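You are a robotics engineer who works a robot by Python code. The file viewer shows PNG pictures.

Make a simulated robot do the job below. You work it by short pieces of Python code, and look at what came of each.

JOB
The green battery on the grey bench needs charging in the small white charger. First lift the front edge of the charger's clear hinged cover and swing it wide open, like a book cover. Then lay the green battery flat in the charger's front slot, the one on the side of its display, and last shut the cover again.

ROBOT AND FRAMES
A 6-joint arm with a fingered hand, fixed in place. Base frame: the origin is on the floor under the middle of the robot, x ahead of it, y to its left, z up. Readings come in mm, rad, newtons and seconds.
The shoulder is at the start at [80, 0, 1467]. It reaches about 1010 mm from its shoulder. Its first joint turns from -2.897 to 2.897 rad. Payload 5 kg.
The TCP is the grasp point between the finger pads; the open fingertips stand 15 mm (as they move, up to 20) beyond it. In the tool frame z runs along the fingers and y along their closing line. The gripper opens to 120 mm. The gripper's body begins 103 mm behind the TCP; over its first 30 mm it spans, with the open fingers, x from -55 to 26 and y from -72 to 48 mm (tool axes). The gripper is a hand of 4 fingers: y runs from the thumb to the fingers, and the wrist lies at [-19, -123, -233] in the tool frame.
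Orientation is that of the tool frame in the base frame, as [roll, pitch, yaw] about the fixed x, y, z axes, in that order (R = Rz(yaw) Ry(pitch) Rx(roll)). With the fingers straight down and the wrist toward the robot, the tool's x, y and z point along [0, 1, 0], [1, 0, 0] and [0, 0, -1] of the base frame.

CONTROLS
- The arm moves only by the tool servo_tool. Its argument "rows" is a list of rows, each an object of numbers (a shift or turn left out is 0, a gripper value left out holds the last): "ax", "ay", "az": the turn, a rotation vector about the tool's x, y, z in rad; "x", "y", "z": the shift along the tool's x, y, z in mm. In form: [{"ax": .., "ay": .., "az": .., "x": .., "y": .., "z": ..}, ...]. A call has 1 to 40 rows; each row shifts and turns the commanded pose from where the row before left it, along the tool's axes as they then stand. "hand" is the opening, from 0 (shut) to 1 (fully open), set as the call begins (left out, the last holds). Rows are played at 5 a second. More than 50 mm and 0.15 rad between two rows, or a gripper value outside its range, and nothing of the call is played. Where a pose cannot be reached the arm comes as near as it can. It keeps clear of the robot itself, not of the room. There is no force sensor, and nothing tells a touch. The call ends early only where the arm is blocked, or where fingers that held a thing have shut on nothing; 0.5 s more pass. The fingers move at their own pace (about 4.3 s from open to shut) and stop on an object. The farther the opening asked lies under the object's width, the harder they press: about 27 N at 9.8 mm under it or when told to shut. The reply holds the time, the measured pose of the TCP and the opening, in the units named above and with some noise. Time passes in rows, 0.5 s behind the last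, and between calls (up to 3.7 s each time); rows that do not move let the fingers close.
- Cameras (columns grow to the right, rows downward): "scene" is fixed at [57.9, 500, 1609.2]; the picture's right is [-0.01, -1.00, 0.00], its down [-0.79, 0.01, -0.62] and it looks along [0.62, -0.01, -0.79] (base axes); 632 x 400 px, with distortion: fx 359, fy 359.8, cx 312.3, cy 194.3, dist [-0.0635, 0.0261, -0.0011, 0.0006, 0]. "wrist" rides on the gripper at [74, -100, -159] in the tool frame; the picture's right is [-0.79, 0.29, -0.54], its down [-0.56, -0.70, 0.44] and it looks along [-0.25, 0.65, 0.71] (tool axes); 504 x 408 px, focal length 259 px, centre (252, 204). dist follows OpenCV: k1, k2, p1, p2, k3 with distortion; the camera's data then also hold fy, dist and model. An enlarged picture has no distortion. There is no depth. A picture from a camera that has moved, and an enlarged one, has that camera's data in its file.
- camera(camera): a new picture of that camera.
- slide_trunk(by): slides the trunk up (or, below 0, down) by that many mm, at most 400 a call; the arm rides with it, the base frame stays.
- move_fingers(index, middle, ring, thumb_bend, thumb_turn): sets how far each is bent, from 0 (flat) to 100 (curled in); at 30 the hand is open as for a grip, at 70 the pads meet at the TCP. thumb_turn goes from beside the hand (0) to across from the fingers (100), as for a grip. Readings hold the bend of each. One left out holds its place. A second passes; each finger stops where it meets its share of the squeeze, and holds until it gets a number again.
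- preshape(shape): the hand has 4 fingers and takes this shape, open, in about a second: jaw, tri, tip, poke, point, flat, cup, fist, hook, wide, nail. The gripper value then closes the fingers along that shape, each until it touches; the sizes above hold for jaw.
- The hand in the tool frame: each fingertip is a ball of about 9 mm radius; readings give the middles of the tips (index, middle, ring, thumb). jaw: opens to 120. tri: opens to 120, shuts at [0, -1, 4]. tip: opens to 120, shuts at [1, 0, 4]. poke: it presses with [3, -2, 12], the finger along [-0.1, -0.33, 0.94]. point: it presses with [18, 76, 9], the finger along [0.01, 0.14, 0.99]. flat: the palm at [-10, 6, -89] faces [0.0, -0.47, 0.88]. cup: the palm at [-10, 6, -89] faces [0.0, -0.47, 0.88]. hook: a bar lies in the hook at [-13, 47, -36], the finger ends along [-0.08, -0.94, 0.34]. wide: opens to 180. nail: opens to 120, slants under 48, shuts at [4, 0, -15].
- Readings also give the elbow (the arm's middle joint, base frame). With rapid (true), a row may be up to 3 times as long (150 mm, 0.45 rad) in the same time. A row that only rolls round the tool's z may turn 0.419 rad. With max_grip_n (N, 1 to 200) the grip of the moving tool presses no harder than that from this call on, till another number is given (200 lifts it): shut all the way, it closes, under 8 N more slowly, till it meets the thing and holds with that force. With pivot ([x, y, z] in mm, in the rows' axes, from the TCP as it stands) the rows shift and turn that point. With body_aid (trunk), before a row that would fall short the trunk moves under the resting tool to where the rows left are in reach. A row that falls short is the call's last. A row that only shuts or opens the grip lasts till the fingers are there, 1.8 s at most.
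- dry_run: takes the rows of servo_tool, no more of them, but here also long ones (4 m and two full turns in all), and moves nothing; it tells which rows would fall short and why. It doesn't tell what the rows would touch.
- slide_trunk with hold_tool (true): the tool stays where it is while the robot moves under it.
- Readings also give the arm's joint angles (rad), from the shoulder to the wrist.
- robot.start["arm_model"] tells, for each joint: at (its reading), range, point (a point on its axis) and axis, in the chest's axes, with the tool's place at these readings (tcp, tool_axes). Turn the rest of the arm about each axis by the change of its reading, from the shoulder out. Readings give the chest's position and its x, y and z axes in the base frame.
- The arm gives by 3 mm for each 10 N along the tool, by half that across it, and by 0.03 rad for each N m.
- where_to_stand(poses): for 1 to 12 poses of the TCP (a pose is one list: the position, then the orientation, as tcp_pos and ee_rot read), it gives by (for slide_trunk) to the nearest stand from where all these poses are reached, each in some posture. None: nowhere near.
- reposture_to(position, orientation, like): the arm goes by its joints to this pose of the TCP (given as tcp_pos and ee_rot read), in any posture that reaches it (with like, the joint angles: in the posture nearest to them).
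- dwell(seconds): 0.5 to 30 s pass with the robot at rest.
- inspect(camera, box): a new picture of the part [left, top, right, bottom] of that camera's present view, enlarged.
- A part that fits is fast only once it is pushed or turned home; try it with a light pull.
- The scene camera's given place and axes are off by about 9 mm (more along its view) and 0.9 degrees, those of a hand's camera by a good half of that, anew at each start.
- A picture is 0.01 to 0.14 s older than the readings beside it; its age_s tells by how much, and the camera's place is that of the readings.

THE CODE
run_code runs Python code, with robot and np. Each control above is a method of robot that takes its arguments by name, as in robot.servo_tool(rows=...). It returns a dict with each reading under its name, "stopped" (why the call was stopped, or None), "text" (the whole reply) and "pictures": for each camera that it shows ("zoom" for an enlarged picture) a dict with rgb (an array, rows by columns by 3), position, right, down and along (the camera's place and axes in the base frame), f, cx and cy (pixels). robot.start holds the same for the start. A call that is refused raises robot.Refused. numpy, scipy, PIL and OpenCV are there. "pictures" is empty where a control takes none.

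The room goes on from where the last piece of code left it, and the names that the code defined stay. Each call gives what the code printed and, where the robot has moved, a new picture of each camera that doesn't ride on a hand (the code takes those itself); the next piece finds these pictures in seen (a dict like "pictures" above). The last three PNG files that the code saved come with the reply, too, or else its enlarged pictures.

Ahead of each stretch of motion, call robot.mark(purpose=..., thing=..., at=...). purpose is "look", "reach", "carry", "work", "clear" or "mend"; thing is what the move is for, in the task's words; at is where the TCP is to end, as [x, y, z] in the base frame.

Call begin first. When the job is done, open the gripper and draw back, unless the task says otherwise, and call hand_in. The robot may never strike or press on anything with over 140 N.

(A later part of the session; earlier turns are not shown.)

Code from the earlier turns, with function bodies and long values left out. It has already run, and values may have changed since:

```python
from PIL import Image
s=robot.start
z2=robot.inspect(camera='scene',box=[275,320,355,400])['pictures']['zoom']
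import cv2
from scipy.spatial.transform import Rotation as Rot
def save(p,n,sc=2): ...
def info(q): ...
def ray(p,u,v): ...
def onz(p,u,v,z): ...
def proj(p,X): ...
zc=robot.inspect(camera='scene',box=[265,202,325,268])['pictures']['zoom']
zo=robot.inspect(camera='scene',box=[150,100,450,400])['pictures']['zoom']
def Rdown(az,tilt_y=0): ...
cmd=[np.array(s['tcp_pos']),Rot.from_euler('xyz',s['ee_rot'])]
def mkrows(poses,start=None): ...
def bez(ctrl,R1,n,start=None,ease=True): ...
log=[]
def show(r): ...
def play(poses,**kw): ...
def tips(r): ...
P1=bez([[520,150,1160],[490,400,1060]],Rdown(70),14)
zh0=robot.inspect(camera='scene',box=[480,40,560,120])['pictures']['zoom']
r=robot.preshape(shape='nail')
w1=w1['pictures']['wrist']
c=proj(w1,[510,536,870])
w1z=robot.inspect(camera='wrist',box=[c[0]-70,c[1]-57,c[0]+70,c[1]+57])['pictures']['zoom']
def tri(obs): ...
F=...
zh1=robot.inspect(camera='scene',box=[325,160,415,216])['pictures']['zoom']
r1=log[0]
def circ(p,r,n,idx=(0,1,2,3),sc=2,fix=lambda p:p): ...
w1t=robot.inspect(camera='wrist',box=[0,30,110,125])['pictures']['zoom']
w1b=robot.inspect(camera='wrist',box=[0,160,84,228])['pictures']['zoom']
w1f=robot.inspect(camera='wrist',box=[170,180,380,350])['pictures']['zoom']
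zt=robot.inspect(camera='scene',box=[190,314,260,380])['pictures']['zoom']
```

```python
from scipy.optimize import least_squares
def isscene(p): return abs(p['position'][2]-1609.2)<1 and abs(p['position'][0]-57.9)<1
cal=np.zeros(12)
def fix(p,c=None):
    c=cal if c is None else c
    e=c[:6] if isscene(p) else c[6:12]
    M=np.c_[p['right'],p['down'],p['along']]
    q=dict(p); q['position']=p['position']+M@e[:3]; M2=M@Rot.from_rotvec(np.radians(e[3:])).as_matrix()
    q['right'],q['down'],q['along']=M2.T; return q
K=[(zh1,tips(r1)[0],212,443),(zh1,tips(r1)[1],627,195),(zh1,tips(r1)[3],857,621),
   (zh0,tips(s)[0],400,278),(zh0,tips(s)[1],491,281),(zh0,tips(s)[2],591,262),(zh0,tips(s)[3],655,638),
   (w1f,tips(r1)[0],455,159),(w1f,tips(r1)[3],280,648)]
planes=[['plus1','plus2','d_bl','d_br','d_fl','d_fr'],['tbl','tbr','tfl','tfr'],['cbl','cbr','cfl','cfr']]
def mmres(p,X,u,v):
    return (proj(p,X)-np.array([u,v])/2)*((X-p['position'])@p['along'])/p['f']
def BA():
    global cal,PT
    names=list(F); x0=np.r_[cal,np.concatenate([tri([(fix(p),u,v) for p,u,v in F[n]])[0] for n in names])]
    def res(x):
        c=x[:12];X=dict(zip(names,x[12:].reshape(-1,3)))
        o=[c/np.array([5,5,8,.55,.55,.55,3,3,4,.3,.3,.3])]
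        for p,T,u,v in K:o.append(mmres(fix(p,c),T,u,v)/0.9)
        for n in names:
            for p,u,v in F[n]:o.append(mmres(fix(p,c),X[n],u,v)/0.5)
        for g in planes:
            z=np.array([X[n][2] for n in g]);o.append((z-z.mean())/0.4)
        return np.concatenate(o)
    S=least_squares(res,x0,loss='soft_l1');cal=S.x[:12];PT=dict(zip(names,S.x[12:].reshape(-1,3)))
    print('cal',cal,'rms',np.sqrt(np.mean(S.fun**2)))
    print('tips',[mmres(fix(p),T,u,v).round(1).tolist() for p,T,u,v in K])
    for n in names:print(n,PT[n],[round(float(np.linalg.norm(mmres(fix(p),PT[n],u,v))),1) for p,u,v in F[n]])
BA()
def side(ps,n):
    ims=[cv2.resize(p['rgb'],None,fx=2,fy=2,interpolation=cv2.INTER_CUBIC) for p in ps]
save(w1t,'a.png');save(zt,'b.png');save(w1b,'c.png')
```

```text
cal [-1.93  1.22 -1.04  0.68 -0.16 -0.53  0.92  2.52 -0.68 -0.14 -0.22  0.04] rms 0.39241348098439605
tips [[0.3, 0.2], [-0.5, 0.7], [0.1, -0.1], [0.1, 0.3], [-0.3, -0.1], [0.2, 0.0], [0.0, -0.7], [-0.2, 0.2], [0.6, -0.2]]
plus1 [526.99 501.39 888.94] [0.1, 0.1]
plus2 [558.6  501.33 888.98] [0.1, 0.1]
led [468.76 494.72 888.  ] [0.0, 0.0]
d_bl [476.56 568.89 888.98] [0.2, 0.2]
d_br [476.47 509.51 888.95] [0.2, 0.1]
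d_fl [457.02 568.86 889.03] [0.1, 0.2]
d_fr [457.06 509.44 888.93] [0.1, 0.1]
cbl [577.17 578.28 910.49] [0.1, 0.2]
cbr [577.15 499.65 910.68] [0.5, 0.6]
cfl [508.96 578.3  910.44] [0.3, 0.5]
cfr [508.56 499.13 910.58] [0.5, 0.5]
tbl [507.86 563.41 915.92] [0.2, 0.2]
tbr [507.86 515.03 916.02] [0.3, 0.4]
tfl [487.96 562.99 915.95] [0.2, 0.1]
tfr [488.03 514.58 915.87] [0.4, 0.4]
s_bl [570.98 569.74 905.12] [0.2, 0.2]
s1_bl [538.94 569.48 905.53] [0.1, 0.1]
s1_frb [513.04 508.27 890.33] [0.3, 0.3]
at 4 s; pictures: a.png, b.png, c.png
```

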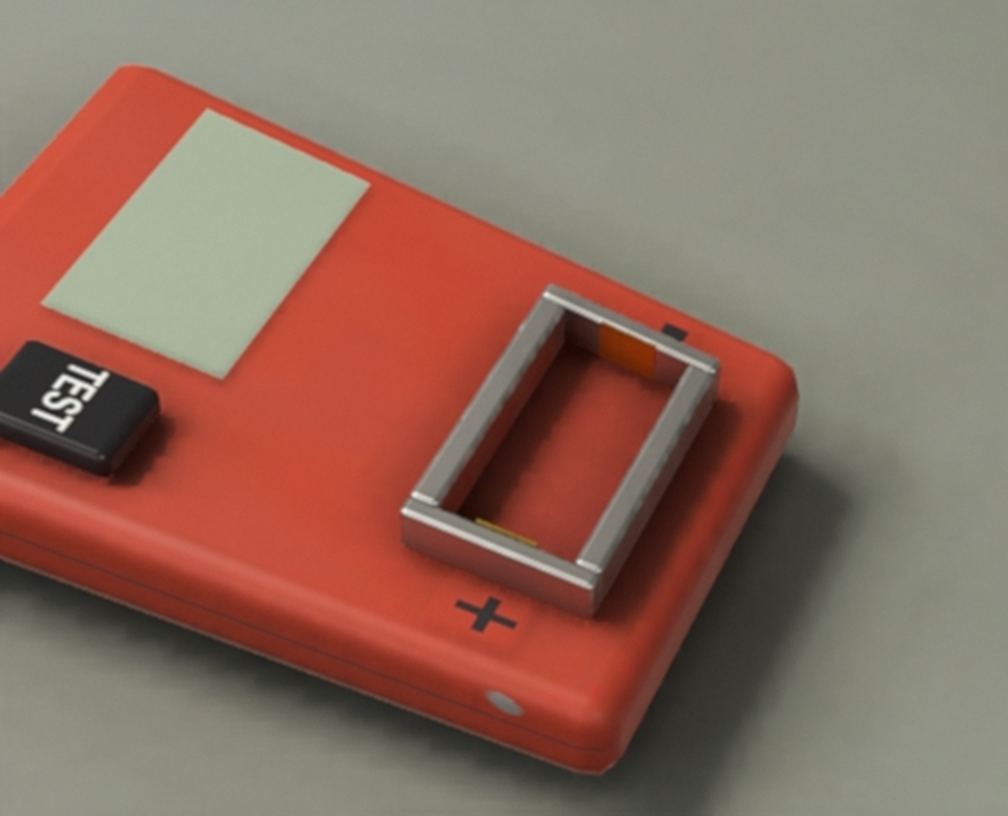

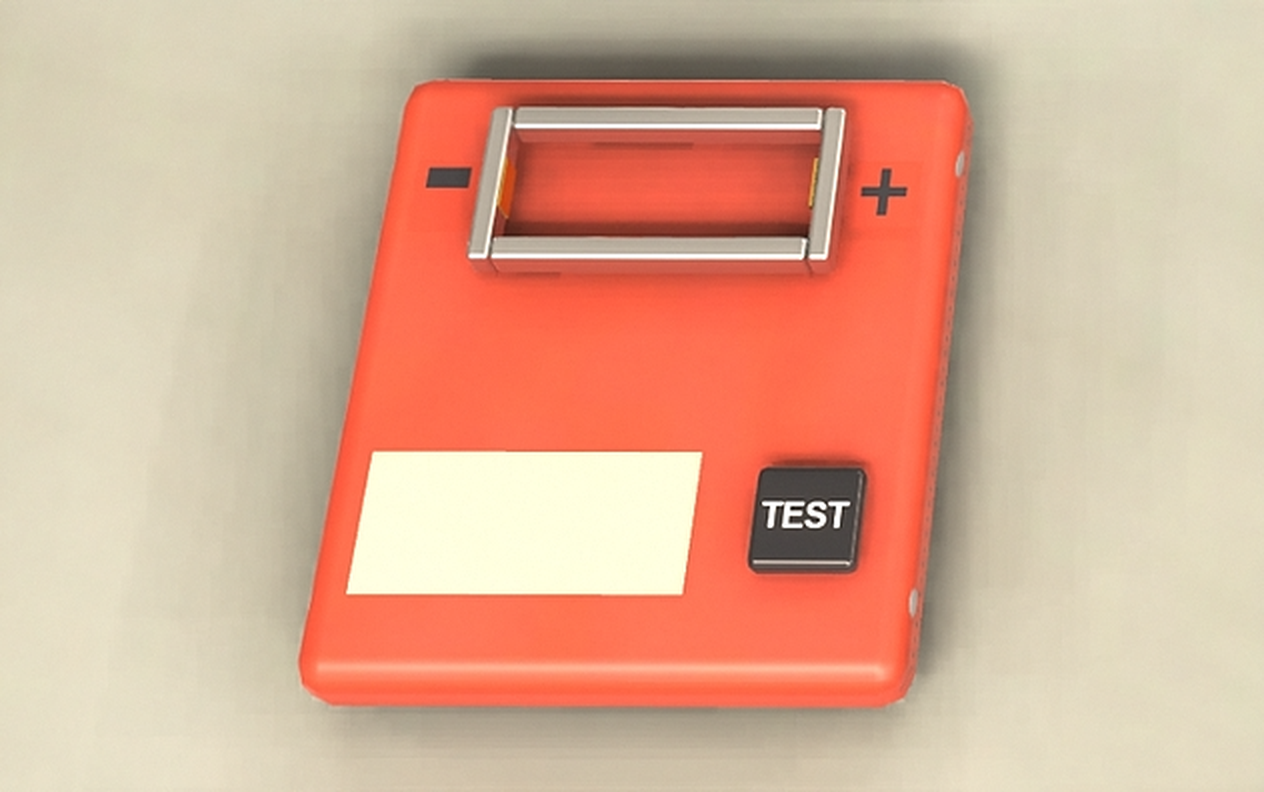

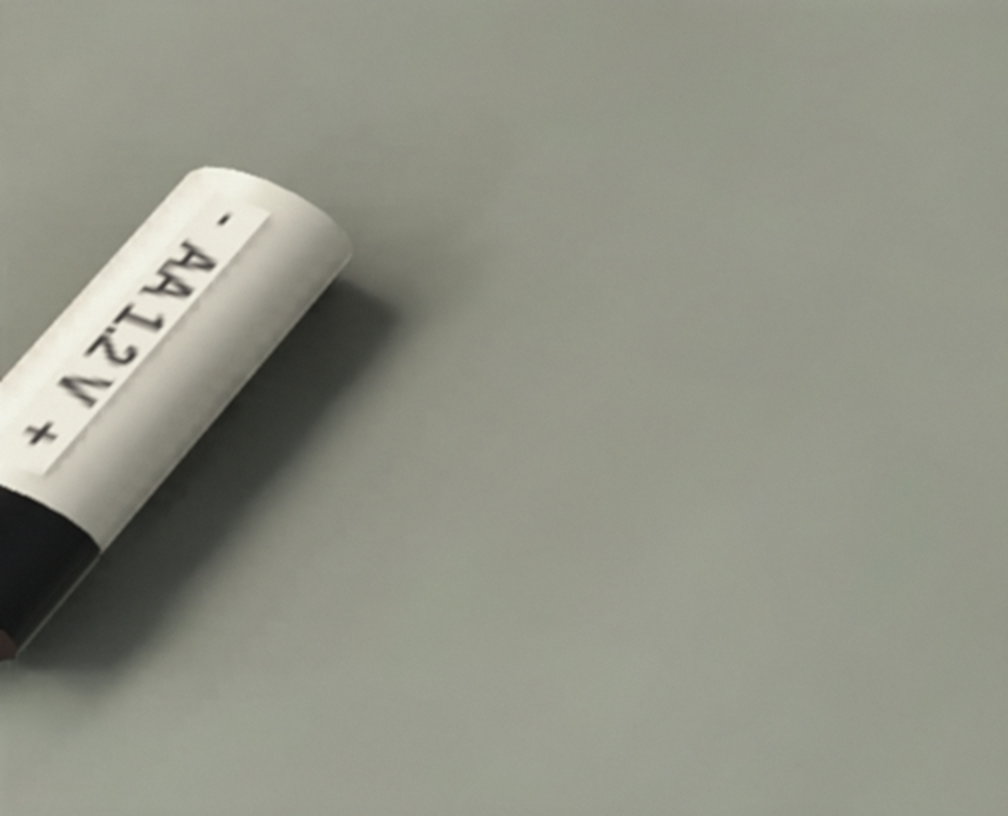

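```python
F.update(t_bl=[(zt,372,452),(w1t,371,184)],t_br=[(zt,702,452),(w1t,223,379)],t_fl=[(zt,347,593),(w1t,207,109)],t_fr=[(zt,683,594),(w1t,41,302)],t_plus=[(zt,884,192),(w1t,485,615)],
 wb_p=[(z2,340.5*2,58.5*2),(w1b,40,434)],wb_m=[(z2,279*2,49.5*2),(w1b,224,219)])
planes.append(['t_bl','t_br','t_fl','t_fr','t_plus'])
BA()
P2=bez([[488,525,1005],[496,539,962]],Rdown(90),7)
r2=play(P2)
w2=robot.camera(camera='wrist')['pictures']['wrist']
c=proj(w2,[520,539,900]); print(c)
w2z=robot.inspect(camera='wrist',box=[c[0]-90,c[1]-73,c[0]+90,c[1]+73])['pictures']['zoom']
zh2=robot.inspect(camera='scene',box=[245,190,345,265])['pictures']['zoom']
save(w2,'a.png');save(w2z,'b.png');circ(zh2,r2,'c.png',fix=fix)
```

```text
cal [-0.99  1.59 -1.52  0.72 -0.23 -0.51  0.44  2.01 -0.02 -0.31 -0.11  0.03] rms 0.3682480595445275
tips [[0.3, 0.2], [-0.6, 0.7], [0.1, -0.1], [0.2, 0.3], [-0.2, -0.0], [0.2, 0.0], [0.0, -0.8], [-0.1, 0.0], [0.7, 0.1]]
plus1 [528.07 501.62 887.47] [0.1, 0.1]
plus2 [559.8  501.56 887.5 ] [0.1, 0.1]
led [469.59 494.92 886.74] [0.0, 0.0]
d_bl [477.58 569.27 887.49] [0.2, 0.2]
d_br [477.4  509.78 887.49] [0.2, 0.1]
d_fl [457.98 569.25 887.55] [0.1, 0.2]
d_fr [457.94 509.71 887.48] [0.1, 0.1]
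cbl [578.52 578.71 908.99] [0.2, 0.2]
cbr [578.43 499.89 909.21] [0.5, 0.6]
cfl [510.07 578.73 908.97] [0.3, 0.5]
cfr [509.56 499.38 909.13] [0.6, 0.5]
tbl [508.89 563.76 914.58] [0.2, 0.2]
tbr [508.83 515.28 914.7 ] [0.4, 0.4]
tfl [488.93 563.33 914.62] [0.1, 0.1]
tfr [488.94 514.83 914.55] [0.3, 0.4]
s_bl [572.41 570.2  903.45] [0.2, 0.2]
s1_bl [540.19 569.91 903.95] [0.1, 0.1]
s1_frb [514.07 508.52 888.9 ] [0.3, 0.3]
t_bl [246.46 711.95 885.84] [0.0, 0.0]
t_br [246.56 657.02 885.78] [0.1, 0.1]
t_fl [224.55 711.75 885.94] [0.2, 0.2]
t_fr [224.57 657.03 885.88] [0.1, 0.1]
t_plus [289.13 631.57 885.68] [0.2, 0.3]
wb_p [289.49 483.61 875.74] [0.0, 0.0]
wb_m [293.14 509.45 875.74] [0.1, 0.1]
{'t': 6.1, 'stopped': None, 'tcp_pos': [495.8, 538.5, 963.0], 'ee_rot': [-3.134, -0.001, 3.137], 'width': 73.5, 'bend': [45.0, 93.0, 95.0, 45.0, 100.0], 'fingertips': [[-0.5, 46.0, 4.7], [-11.7, -3.4, -54.8], [-33.4, -8.9, -65.1], [-0.9, -47.3, 4.0]], 'elbow': [271.5, 184.2, 1153.5]}
err [-0.2 -0.5  1. ] [-0.43  0.06 -0.26]
[236.83 289.3 ]
c.png 0 [405.85 356.62] 43.4
c.png 1 [633.4  139.59] 45.7
c.png 2 [662.68  21.24] 45.3
c.png 3 [855.37 353.52] 48.2
at 6 s; pictures: scene, a.png, b.png, c.png
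```

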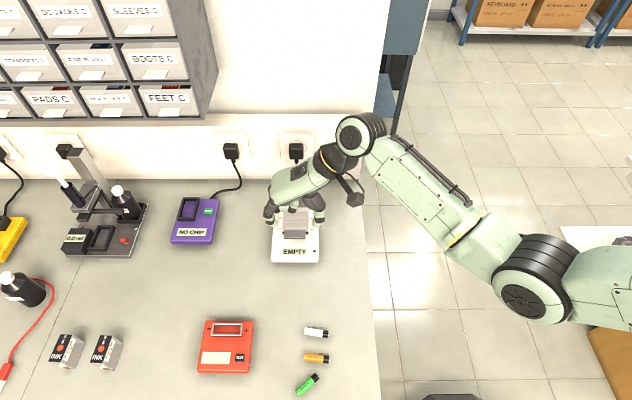

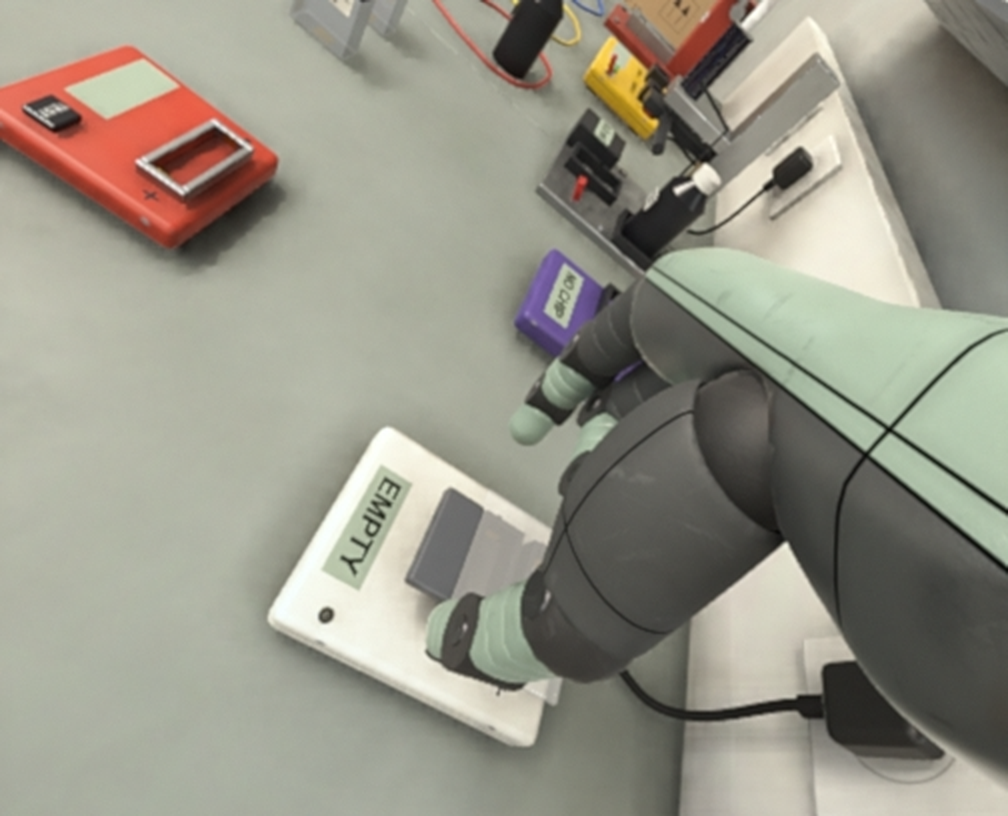

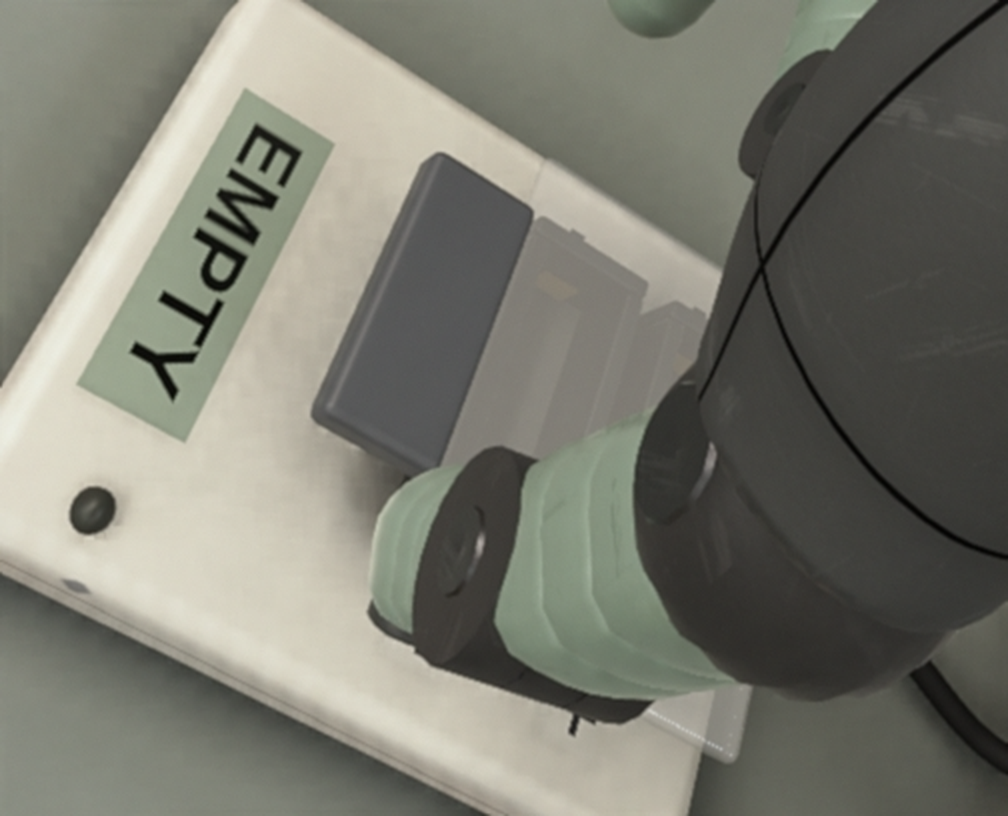

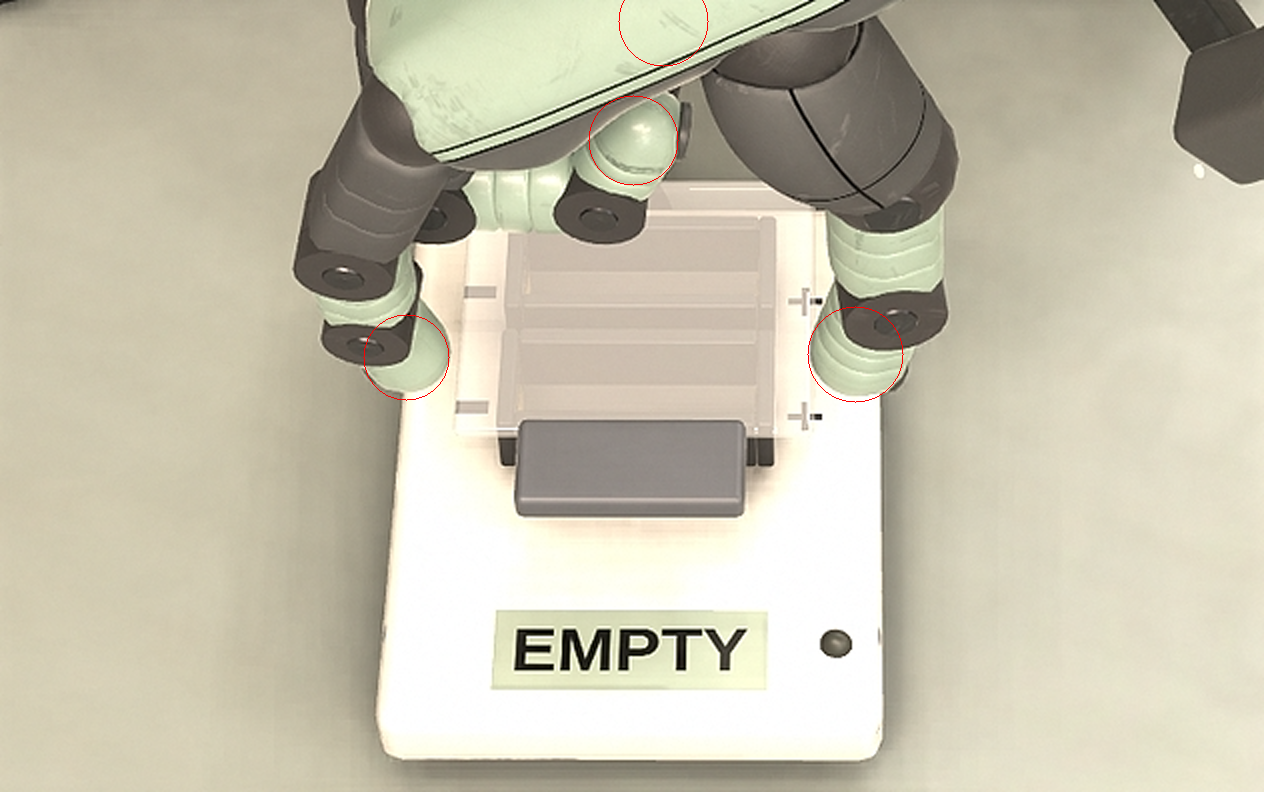

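```python
for k,uv in dict(led=(93,510),d_bl=(334,144),d_br=(185,443),d_fl=(245,88),d_fr=(77,383),cfl=(548,158),tbl=(532,210),tfl=(439,153),tfr=(327,413),s1_bl=(647,284)).items(): F[k].append((w2z,*uv))
K+= [(zh2,tips(r2)[0],406,352),(zh2,tips(r2)[3],857,350),(zh2,tips(r2)[1],634,137)]
BA()
print('tab lower front corner',tri([(fix(zc),757,443),(fix(w1z),470,368),(fix(w2z),312,415)]))
w2h=robot.inspect(camera='wrist',box=[230,315,314,383])['pictures']['zoom']
w2t=robot.inspect(camera='wrist',box=[0,15,145,130])['pictures']['zoom']
save(w2h,'a.png');save(w2t,'b.png')
a=w1z['rgb'][90:300,330:470];Image.fromarray(a).resize((140*5,210*5),Image.BICUBIC).save('c.png')
```

```text
cal [-1.01 -0.12 -3.11  0.53 -0.24 -0.6   2.27  1.37 -0.43 -0.49 -0.5   0.04] rms 0.399834450636018
tips [[0.2, -0.2], [-0.7, 0.5], [-0.2, -0.4], [0.3, 0.4], [-0.1, 0.1], [0.4, 0.2], [-0.2, -0.4], [-0.4, -0.1], [0.1, -0.2], [0.1, -0.1], [-0.4, -0.2], [-0.0, -0.3]]
plus1 [527.71 501.51 885.89] [0.1, 0.2]
plus2 [559.5  501.44 885.91] [0.1, 0.1]
led [469.05 494.81 885.29] [0.1, 0.0, 0.1]
d_bl [476.89 569.31 885.93] [0.1, 0.2, 0.1]
d_br [476.95 509.69 885.93] [0.2, 0.1, 0.1]
d_fl [457.26 569.34 886.02] [0.2, 0.2, 0.1]
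d_fr [457.32 509.73 885.95] [0.1, 0.1, 0.2]
cbl [578.31 578.94 907.16] [0.2, 0.3]
cbr [578.44 499.9  907.38] [0.5, 0.6]
cfl [509.69 578.74 907.14] [0.5, 0.2, 0.3]
cfr [509.38 499.39 907.34] [0.6, 0.4]
tbl [508.25 563.8  913.17] [0.1, 0.4, 0.3]
tbr [508.48 515.27 913.29] [0.4, 0.5]
tfl [488.3  563.43 913.23] [0.2, 0.1, 0.2]
tfr [488.55 514.93 913.17] [0.2, 0.4, 0.2]
s_bl [572.29 570.45 901.45] [0.2, 0.2]
s1_bl [539.85 570.08 902.04] [0.0, 0.2, 0.2]
s1_frb [513.73 508.46 887.21] [0.3, 0.3]
t_bl [244.73 712.02 885.47] [0.0, 0.0]
t_br [244.86 656.99 885.46] [0.1, 0.1]
t_fl [222.74 711.83 885.61] [0.2, 0.2]
t_fr [222.78 656.99 885.6 ] [0.1, 0.2]
t_plus [287.59 631.49 885.33] [0.3, 0.4]
wb_p [288.01 483.11 875.6 ] [0.1, 0.1]
wb_m [291.66 509.03 875.51] [0.1, 0.1]
tab lower front corner (array([488.1 , 515.37, 907.68]), [0.3, 0.2, 0.3])
at 6 s; pictures: a.png, b.png, c.png
```

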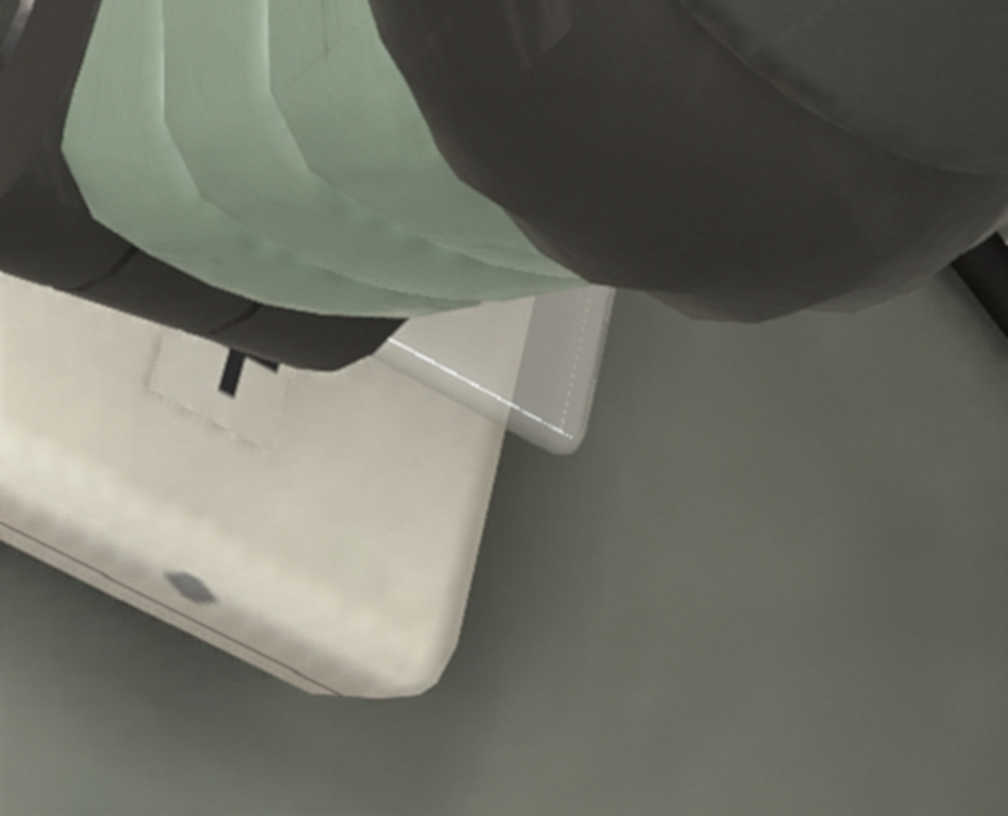

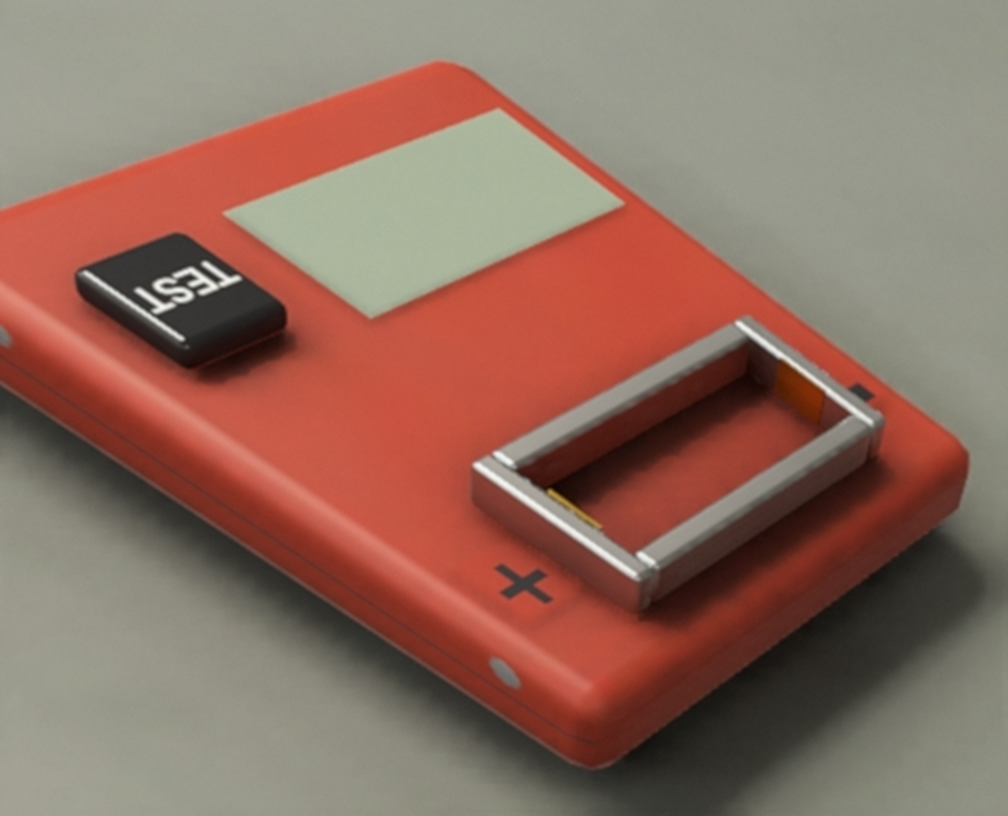

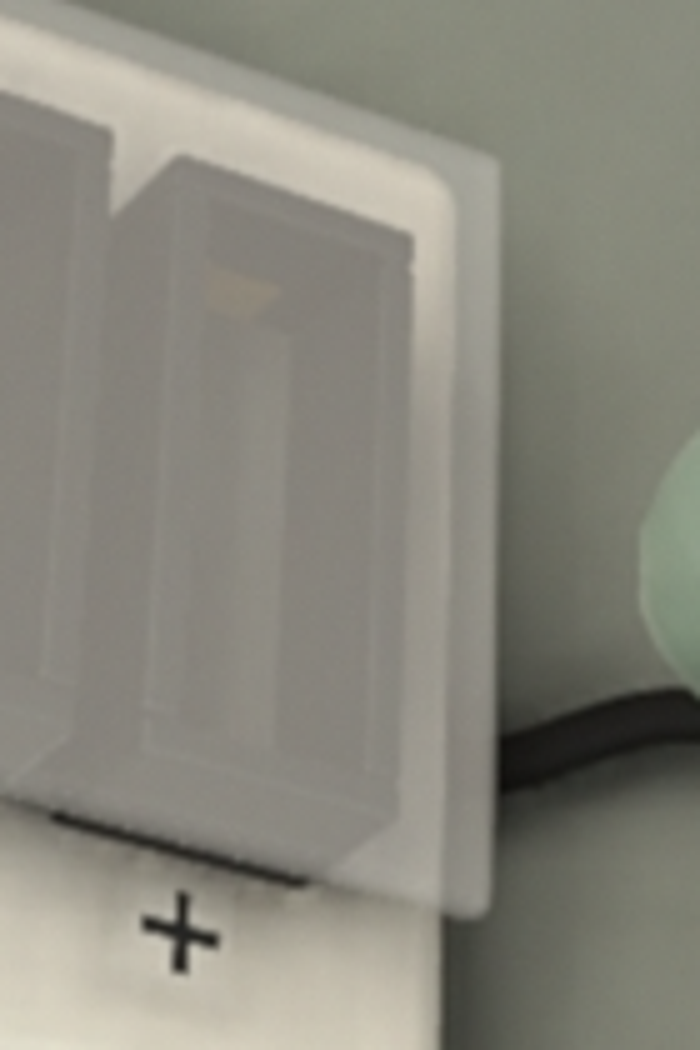

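```python
for k,uv in dict(t_bl=(625,204),t_br=(371,318),t_fl=(498,109),t_fr=(222,213),t_plus=(523,583)).items(): F[k].append((w2t,*uv))
F['cbr'].append((w2h,577,435))
import io,contextlib
with contextlib.redirect_stdout(io.StringIO()): BA()
print(cal,{k:PT[k] for k in('tbl','tbr','tfl','tfr','cbl','cbr','plus1','wb_p')})
print('plug',tri([(fix(zo),624,163),(fix(w2),800,706)]),'trunk corner',tri([(fix(zo),790,208),(fix(w1),620,680)]))
tabc=np.mean([PT[k] for k in('tbl','tbr','tfl','tfr')],0);print(tabc)
G=tabc+[-2,0,-3.3]
off=np.array([-0.7,0.6,4.0])
r=play(bez([G+off],Rdown(90),5),hand=0.52)
r3=play([(cmd[0],cmd[1])]*3,hand=0.36,max_grip_n=6)
print(tips(r3))
zh3=robot.inspect(camera='scene',box=[245,190,345,265])['pictures']['zoom']
w3=robot.inspect(camera='wrist',box=[170,180,340,318])['pictures']['zoom']
save(zh3,'a.png');save(w3,'b.png')
```

```text
[ 0.91 -0.   -4.63  0.54 -0.39 -0.61  2.06  1.09 -0.69 -0.63 -0.43 -0.05] {'tbl': array([509.26, 564.46, 911.28]), 'tbr': array([509.49, 515.65, 911.4 ]), 'tfl': array([489.17, 564.05, 911.35]), 'tfr': array([489.43, 515.28, 911.28]), 'cbl': array([579.94, 579.83, 904.88]), 'cbr': array([579.99, 500.98, 905.06]), 'plus1': array([528.96, 501.89, 883.68]), 'wb_p': array([287.96, 483.06, 873.8 ])}
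plug (array([687.36, 540.62, 952.77]), [0.6, 0.6]) trunk corner (array([725.04, 361.81, 857.13]), [10.3, 10.3])
[499.34 539.86 911.33]
{'t': 7.4, 'stopped': None, 'tcp_pos': [496.8, 540.1, 913.1], 'ee_rot': [-3.136, -0.001, 3.136], 'width': 62.2, 'bend': [52.0, 93.0, 95.0, 43.0, 100.0], 'fingertips': [[0.2, 40.0, -3.1], [-11.7, -3.4, -54.8], [-33.4, -8.9, -65.1], [-0.1, -40.6, -4.9]], 'elbow': [265.1, 179.8, 1150.0]}
err [ 0.16 -0.36  1.07] [-0.32  0.06 -0.32]
{'t': 9.0, 'stopped': None, 'tcp_pos': [497.0, 540.2, 913.3], 'ee_rot': [-3.136, 0.001, 3.136], 'width': 43.7, 'bend': [66.0, 93.0, 95.0, 46.0, 100.0], 'fingertips': [[2.9, 30.3, -15.1], [-11.5, -4.1, -55.9], [-33.1, -9.0, -66.7], [3.2, -31.6, -16.0]], 'elbow': [267.1, 179.0, 1151.7]}
err [ 0.36 -0.26  1.27] [-0.32 -0.06 -0.32]
[[494.26 570.6  928.23]
 [508.42 536.35 969.23]
 [529.98 531.39 980.08]
 [493.61 508.71 929.47]]
at 9 s; pictures: scene, a.png, b.png
```

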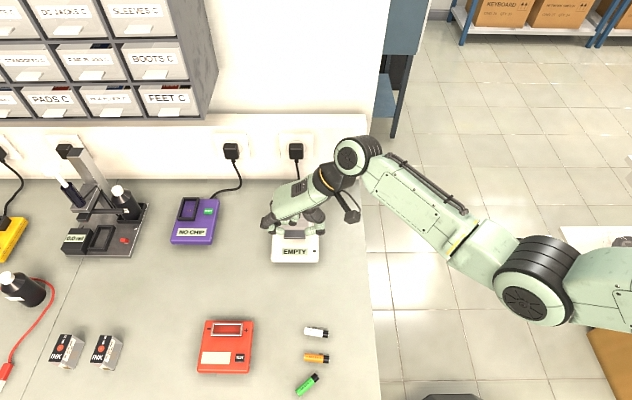

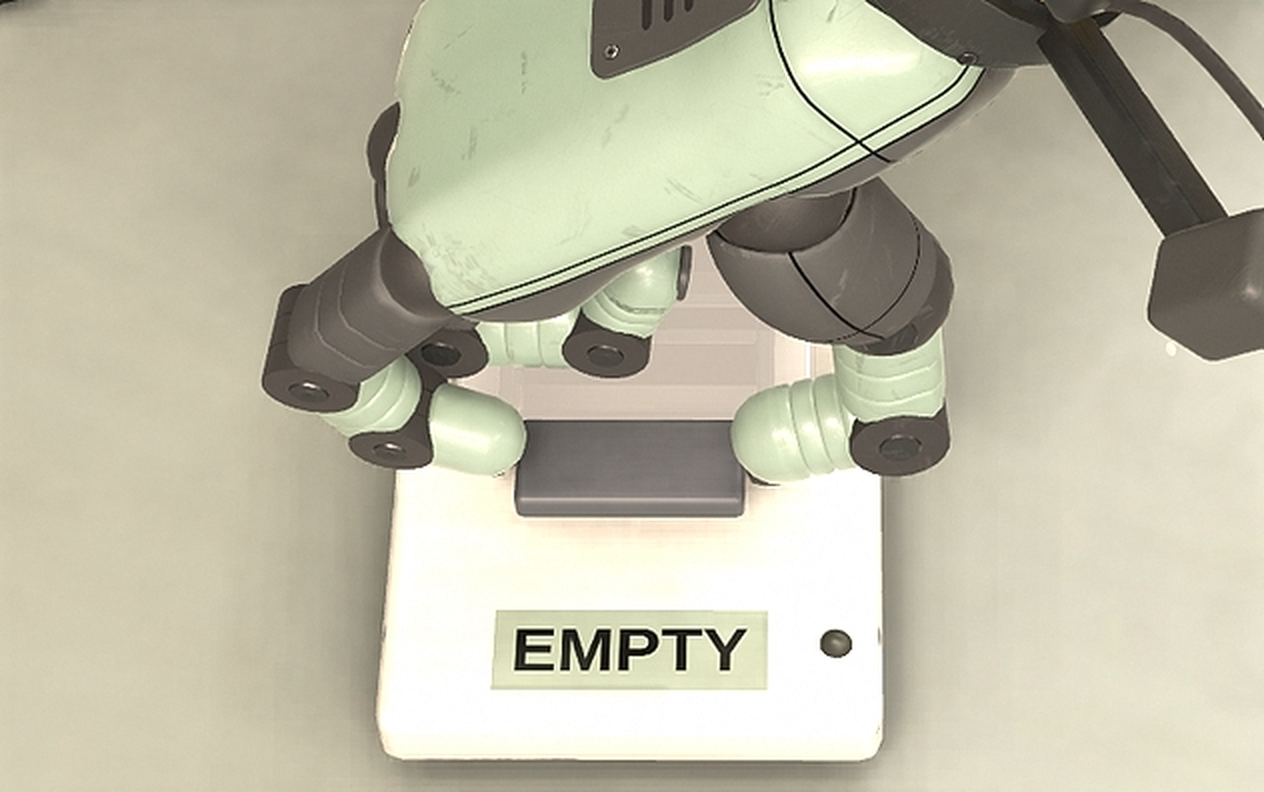

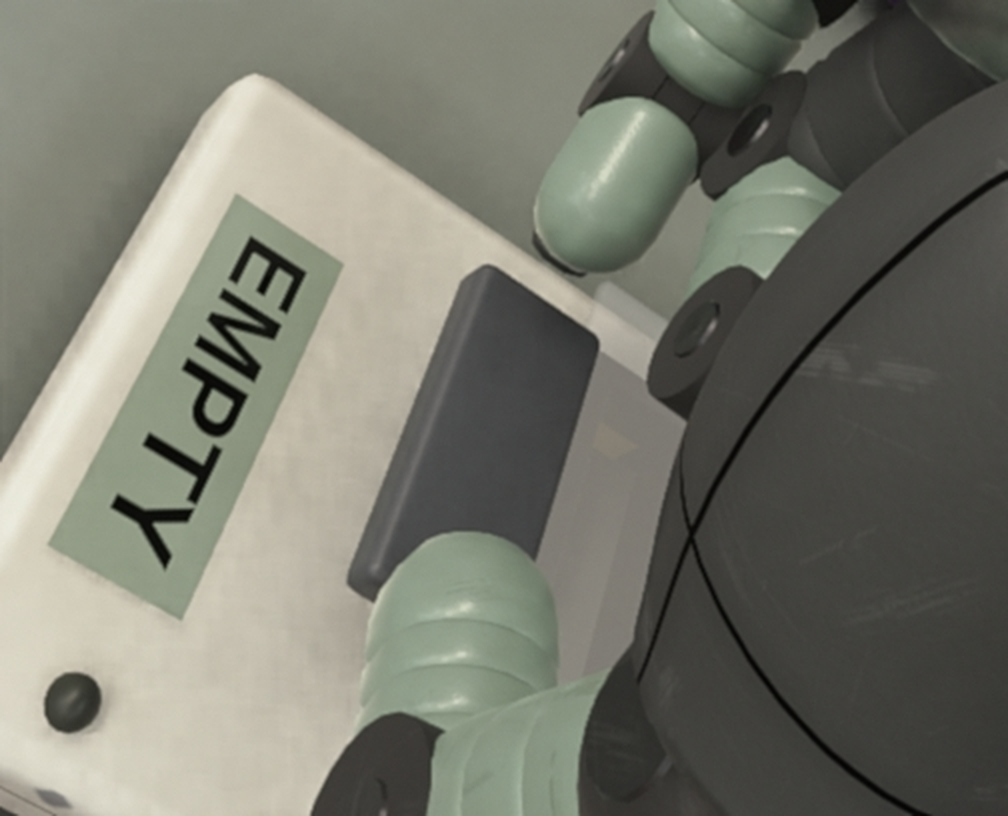

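```python
for k,uv in dict(led=(73,702),d_bl=(344,263),d_br=(182,620),d_fl=(237,194),d_fr=(48,543),tbl=(598,340),tfl=(487,265),cfl=(605,281)).items(): F[k].append((w3,*uv))
def BAq():
    with contextlib.redirect_stdout(io.StringIO()): BA()
    print(cal,{k:PT[k].round(1).tolist() for k in('tbl','tbr','tfl','tfr','cbl','cbr','plus1','wb_p')})
BAq()
tabc=np.mean([PT[k] for k in('tbl','tbr','tfl','tfr')],0);print(tabc)
robot.mark(purpose='mend',thing="front edge of the charger's cover",at=cmd[0].tolist())
r=robot.preshape(shape='tip');show(r)
r4=play([(cmd[0],cmd[1])]*4,hand=0.36,max_grip_n=8)
print(tips(r4))
zh4=robot.inspect(camera='scene',box=[245,190,345,265])['pictures']['zoom']
w4=robot.inspect(camera='wrist',box=[170,180,340,318])['pictures']['zoom']
save(zh4,'a.png');save(w4,'b.png')
```

```text
[ 1.49  1.37 -4.1   0.65 -0.43 -0.61  1.57  1.78 -0.7  -0.46 -0.33 -0.09] {'tbl': [509.0, 564.2, 912.2], 'tbr': [509.3, 515.6, 912.3], 'tfl': [488.9, 563.9, 912.3], 'tfr': [489.2, 515.1, 912.2], 'cbl': [579.6, 579.7, 906.0], 'cbr': [579.5, 500.9, 906.1], 'plus1': [528.7, 501.9, 884.8], 'wb_p': [288.3, 483.0, 874.0]}
[499.09 539.68 912.24]
{'t': 9.9, 'stopped': None, 'tcp_pos': [497.0, 540.2, 913.3], 'ee_rot': [-3.136, 0.001, 3.136], 'width': 110.8, 'bend': [32.0, 93.0, 95.0, 32.0, 97.0], 'fingertips': [[-0.5, 65.7, 3.9], [-12.6, -4.2, -54.9], [-33.1, -9.0, -66.7], [1.3, -66.8, 2.7]], 'elbow': [267.1, 179.0, 1151.7]}
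{'t': 12.9, 'stopped': None, 'tcp_pos': [497.2, 540.3, 914.3], 'ee_rot': [-3.14, -0.001, 3.136], 'width': 44.1, 'bend': [56.0, 100.0, 100.0, 55.0, 100.0], 'fingertips': [[0.0, 29.5, 5.2], [-10.1, -1.9, -68.5], [-32.2, -4.5, -77.6], [-0.1, -35.5, 3.9]], 'elbow': [267.9, 182.1, 1154.3]}
err [ 0.56 -0.16  2.27] [-0.09  0.06 -0.32]
[[497.36 569.79 909.05]
 [507.36 538.45 982.79]
 [529.45 535.74 991.87]
 [497.1  504.79 910.46]]
at 13 s; pictures: scene, a.png, b.png
```

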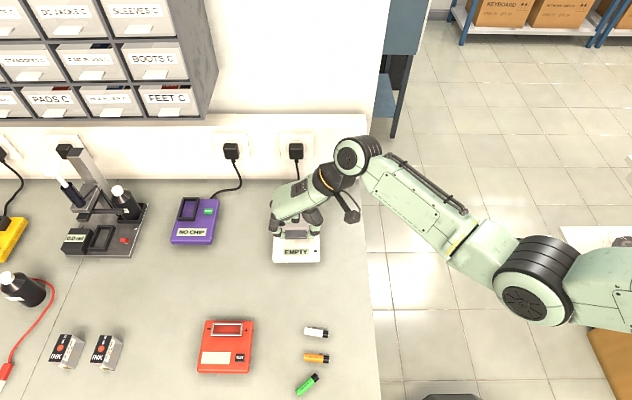

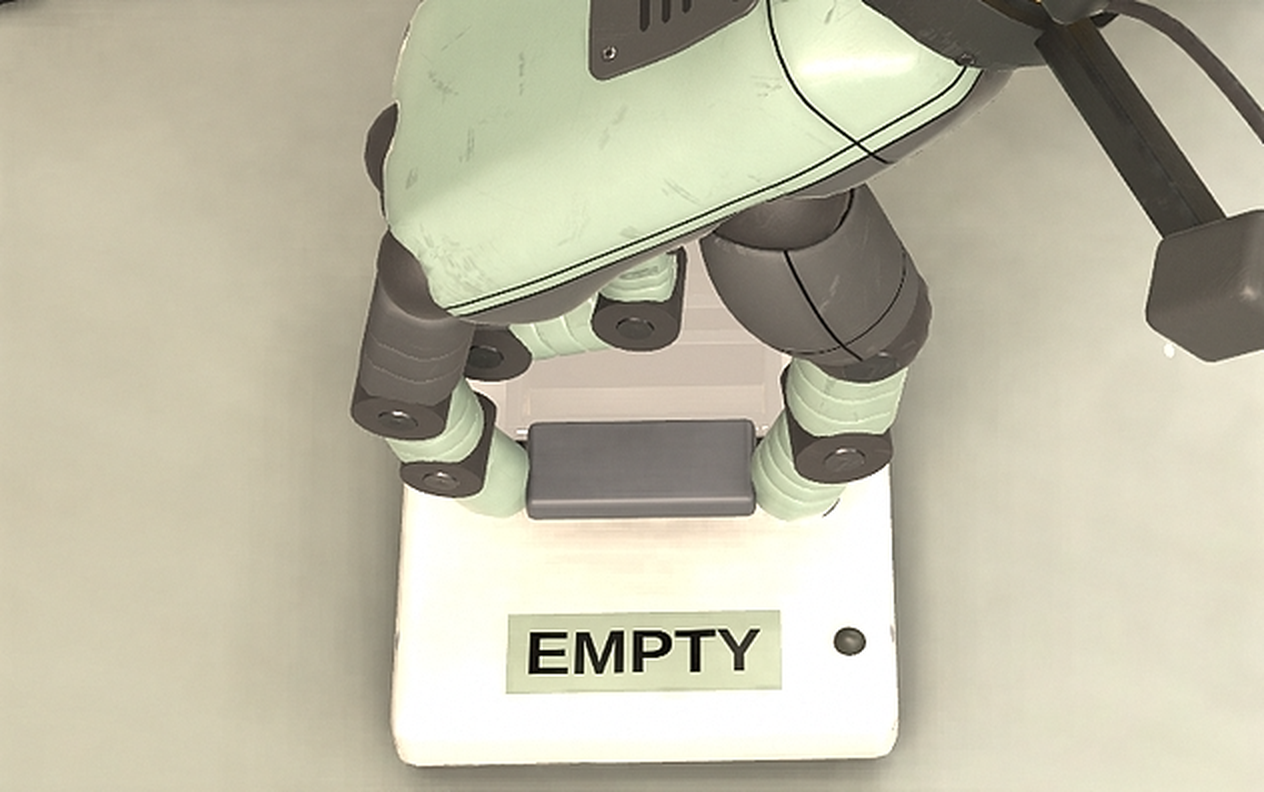

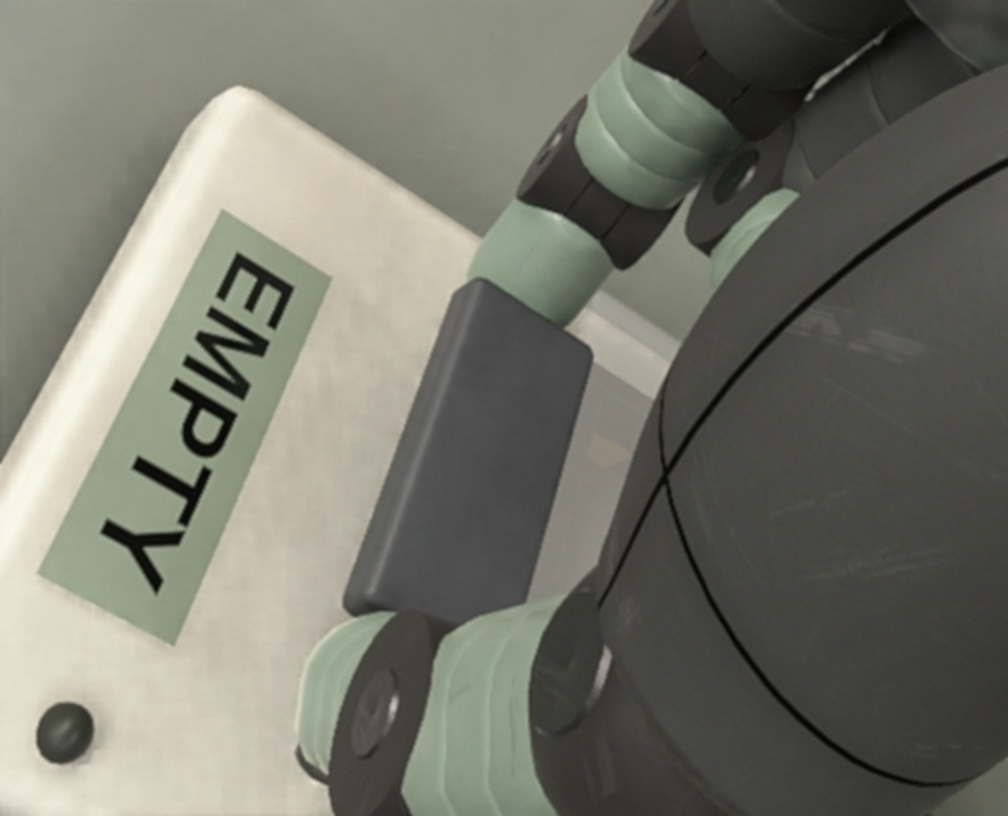

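```python
def arc(H,yaw,g,tcp0,angs,R):
    ax=np.array([-np.sin(np.radians(yaw)),np.cos(np.radians(yaw)),0])
    return [(tcp0+(H+Rot.from_rotvec(ax*np.radians(a)).apply(g-H))-g,R) for a in angs]
g0=tips(r4)[[0,3]].mean(0); H=np.array([579.5,539,904.6]); T0=cmd[0].copy()+[0,0,0.8]
robot.mark(purpose='work',thing="charger's cover",at=arc(H,1.1,g0,T0,[110],cmd[1])[0][0].tolist())
r5=play(arc(H,1.1,g0,T0,[2,6,12,19,26,33,40],cmd[1]))
print(tips(r5))
zh5=robot.inspect(camera='scene',box=[245,180,345,268])['pictures']['zoom']
w5=robot.inspect(camera='wrist',box=[130,200,370,394])['pictures']['zoom']
save(zh5,'a.png');save(w5,'b.png')
```

```text
{'t': 14.8, 'stopped': None, 'tcp_pos': [520.4, 539.7, 965.5], 'ee_rot': [-3.14, -0.001, 3.136], 'width': 46.0, 'bend': [56.0, 98.0, 100.0, 54.0, 100.0], 'fingertips': [[0.0, 29.5, 5.2], [-11.0, -3.8, -64.6], [-33.3, -5.6, -72.8], [-0.3, -37.0, 3.7]], 'elbow': [287.3, 186.7, 1171.6]}
err [ 1.2  -1.19  0.98] [-0.09  0.06 -0.32]
[[ 520.56  569.19  960.25]
 [ 531.44  535.94 1030.09]
 [ 553.74  534.03 1038.28]
 [ 520.49  502.69  961.86]]
at 15 s; pictures: scene, a.png, b.png
```

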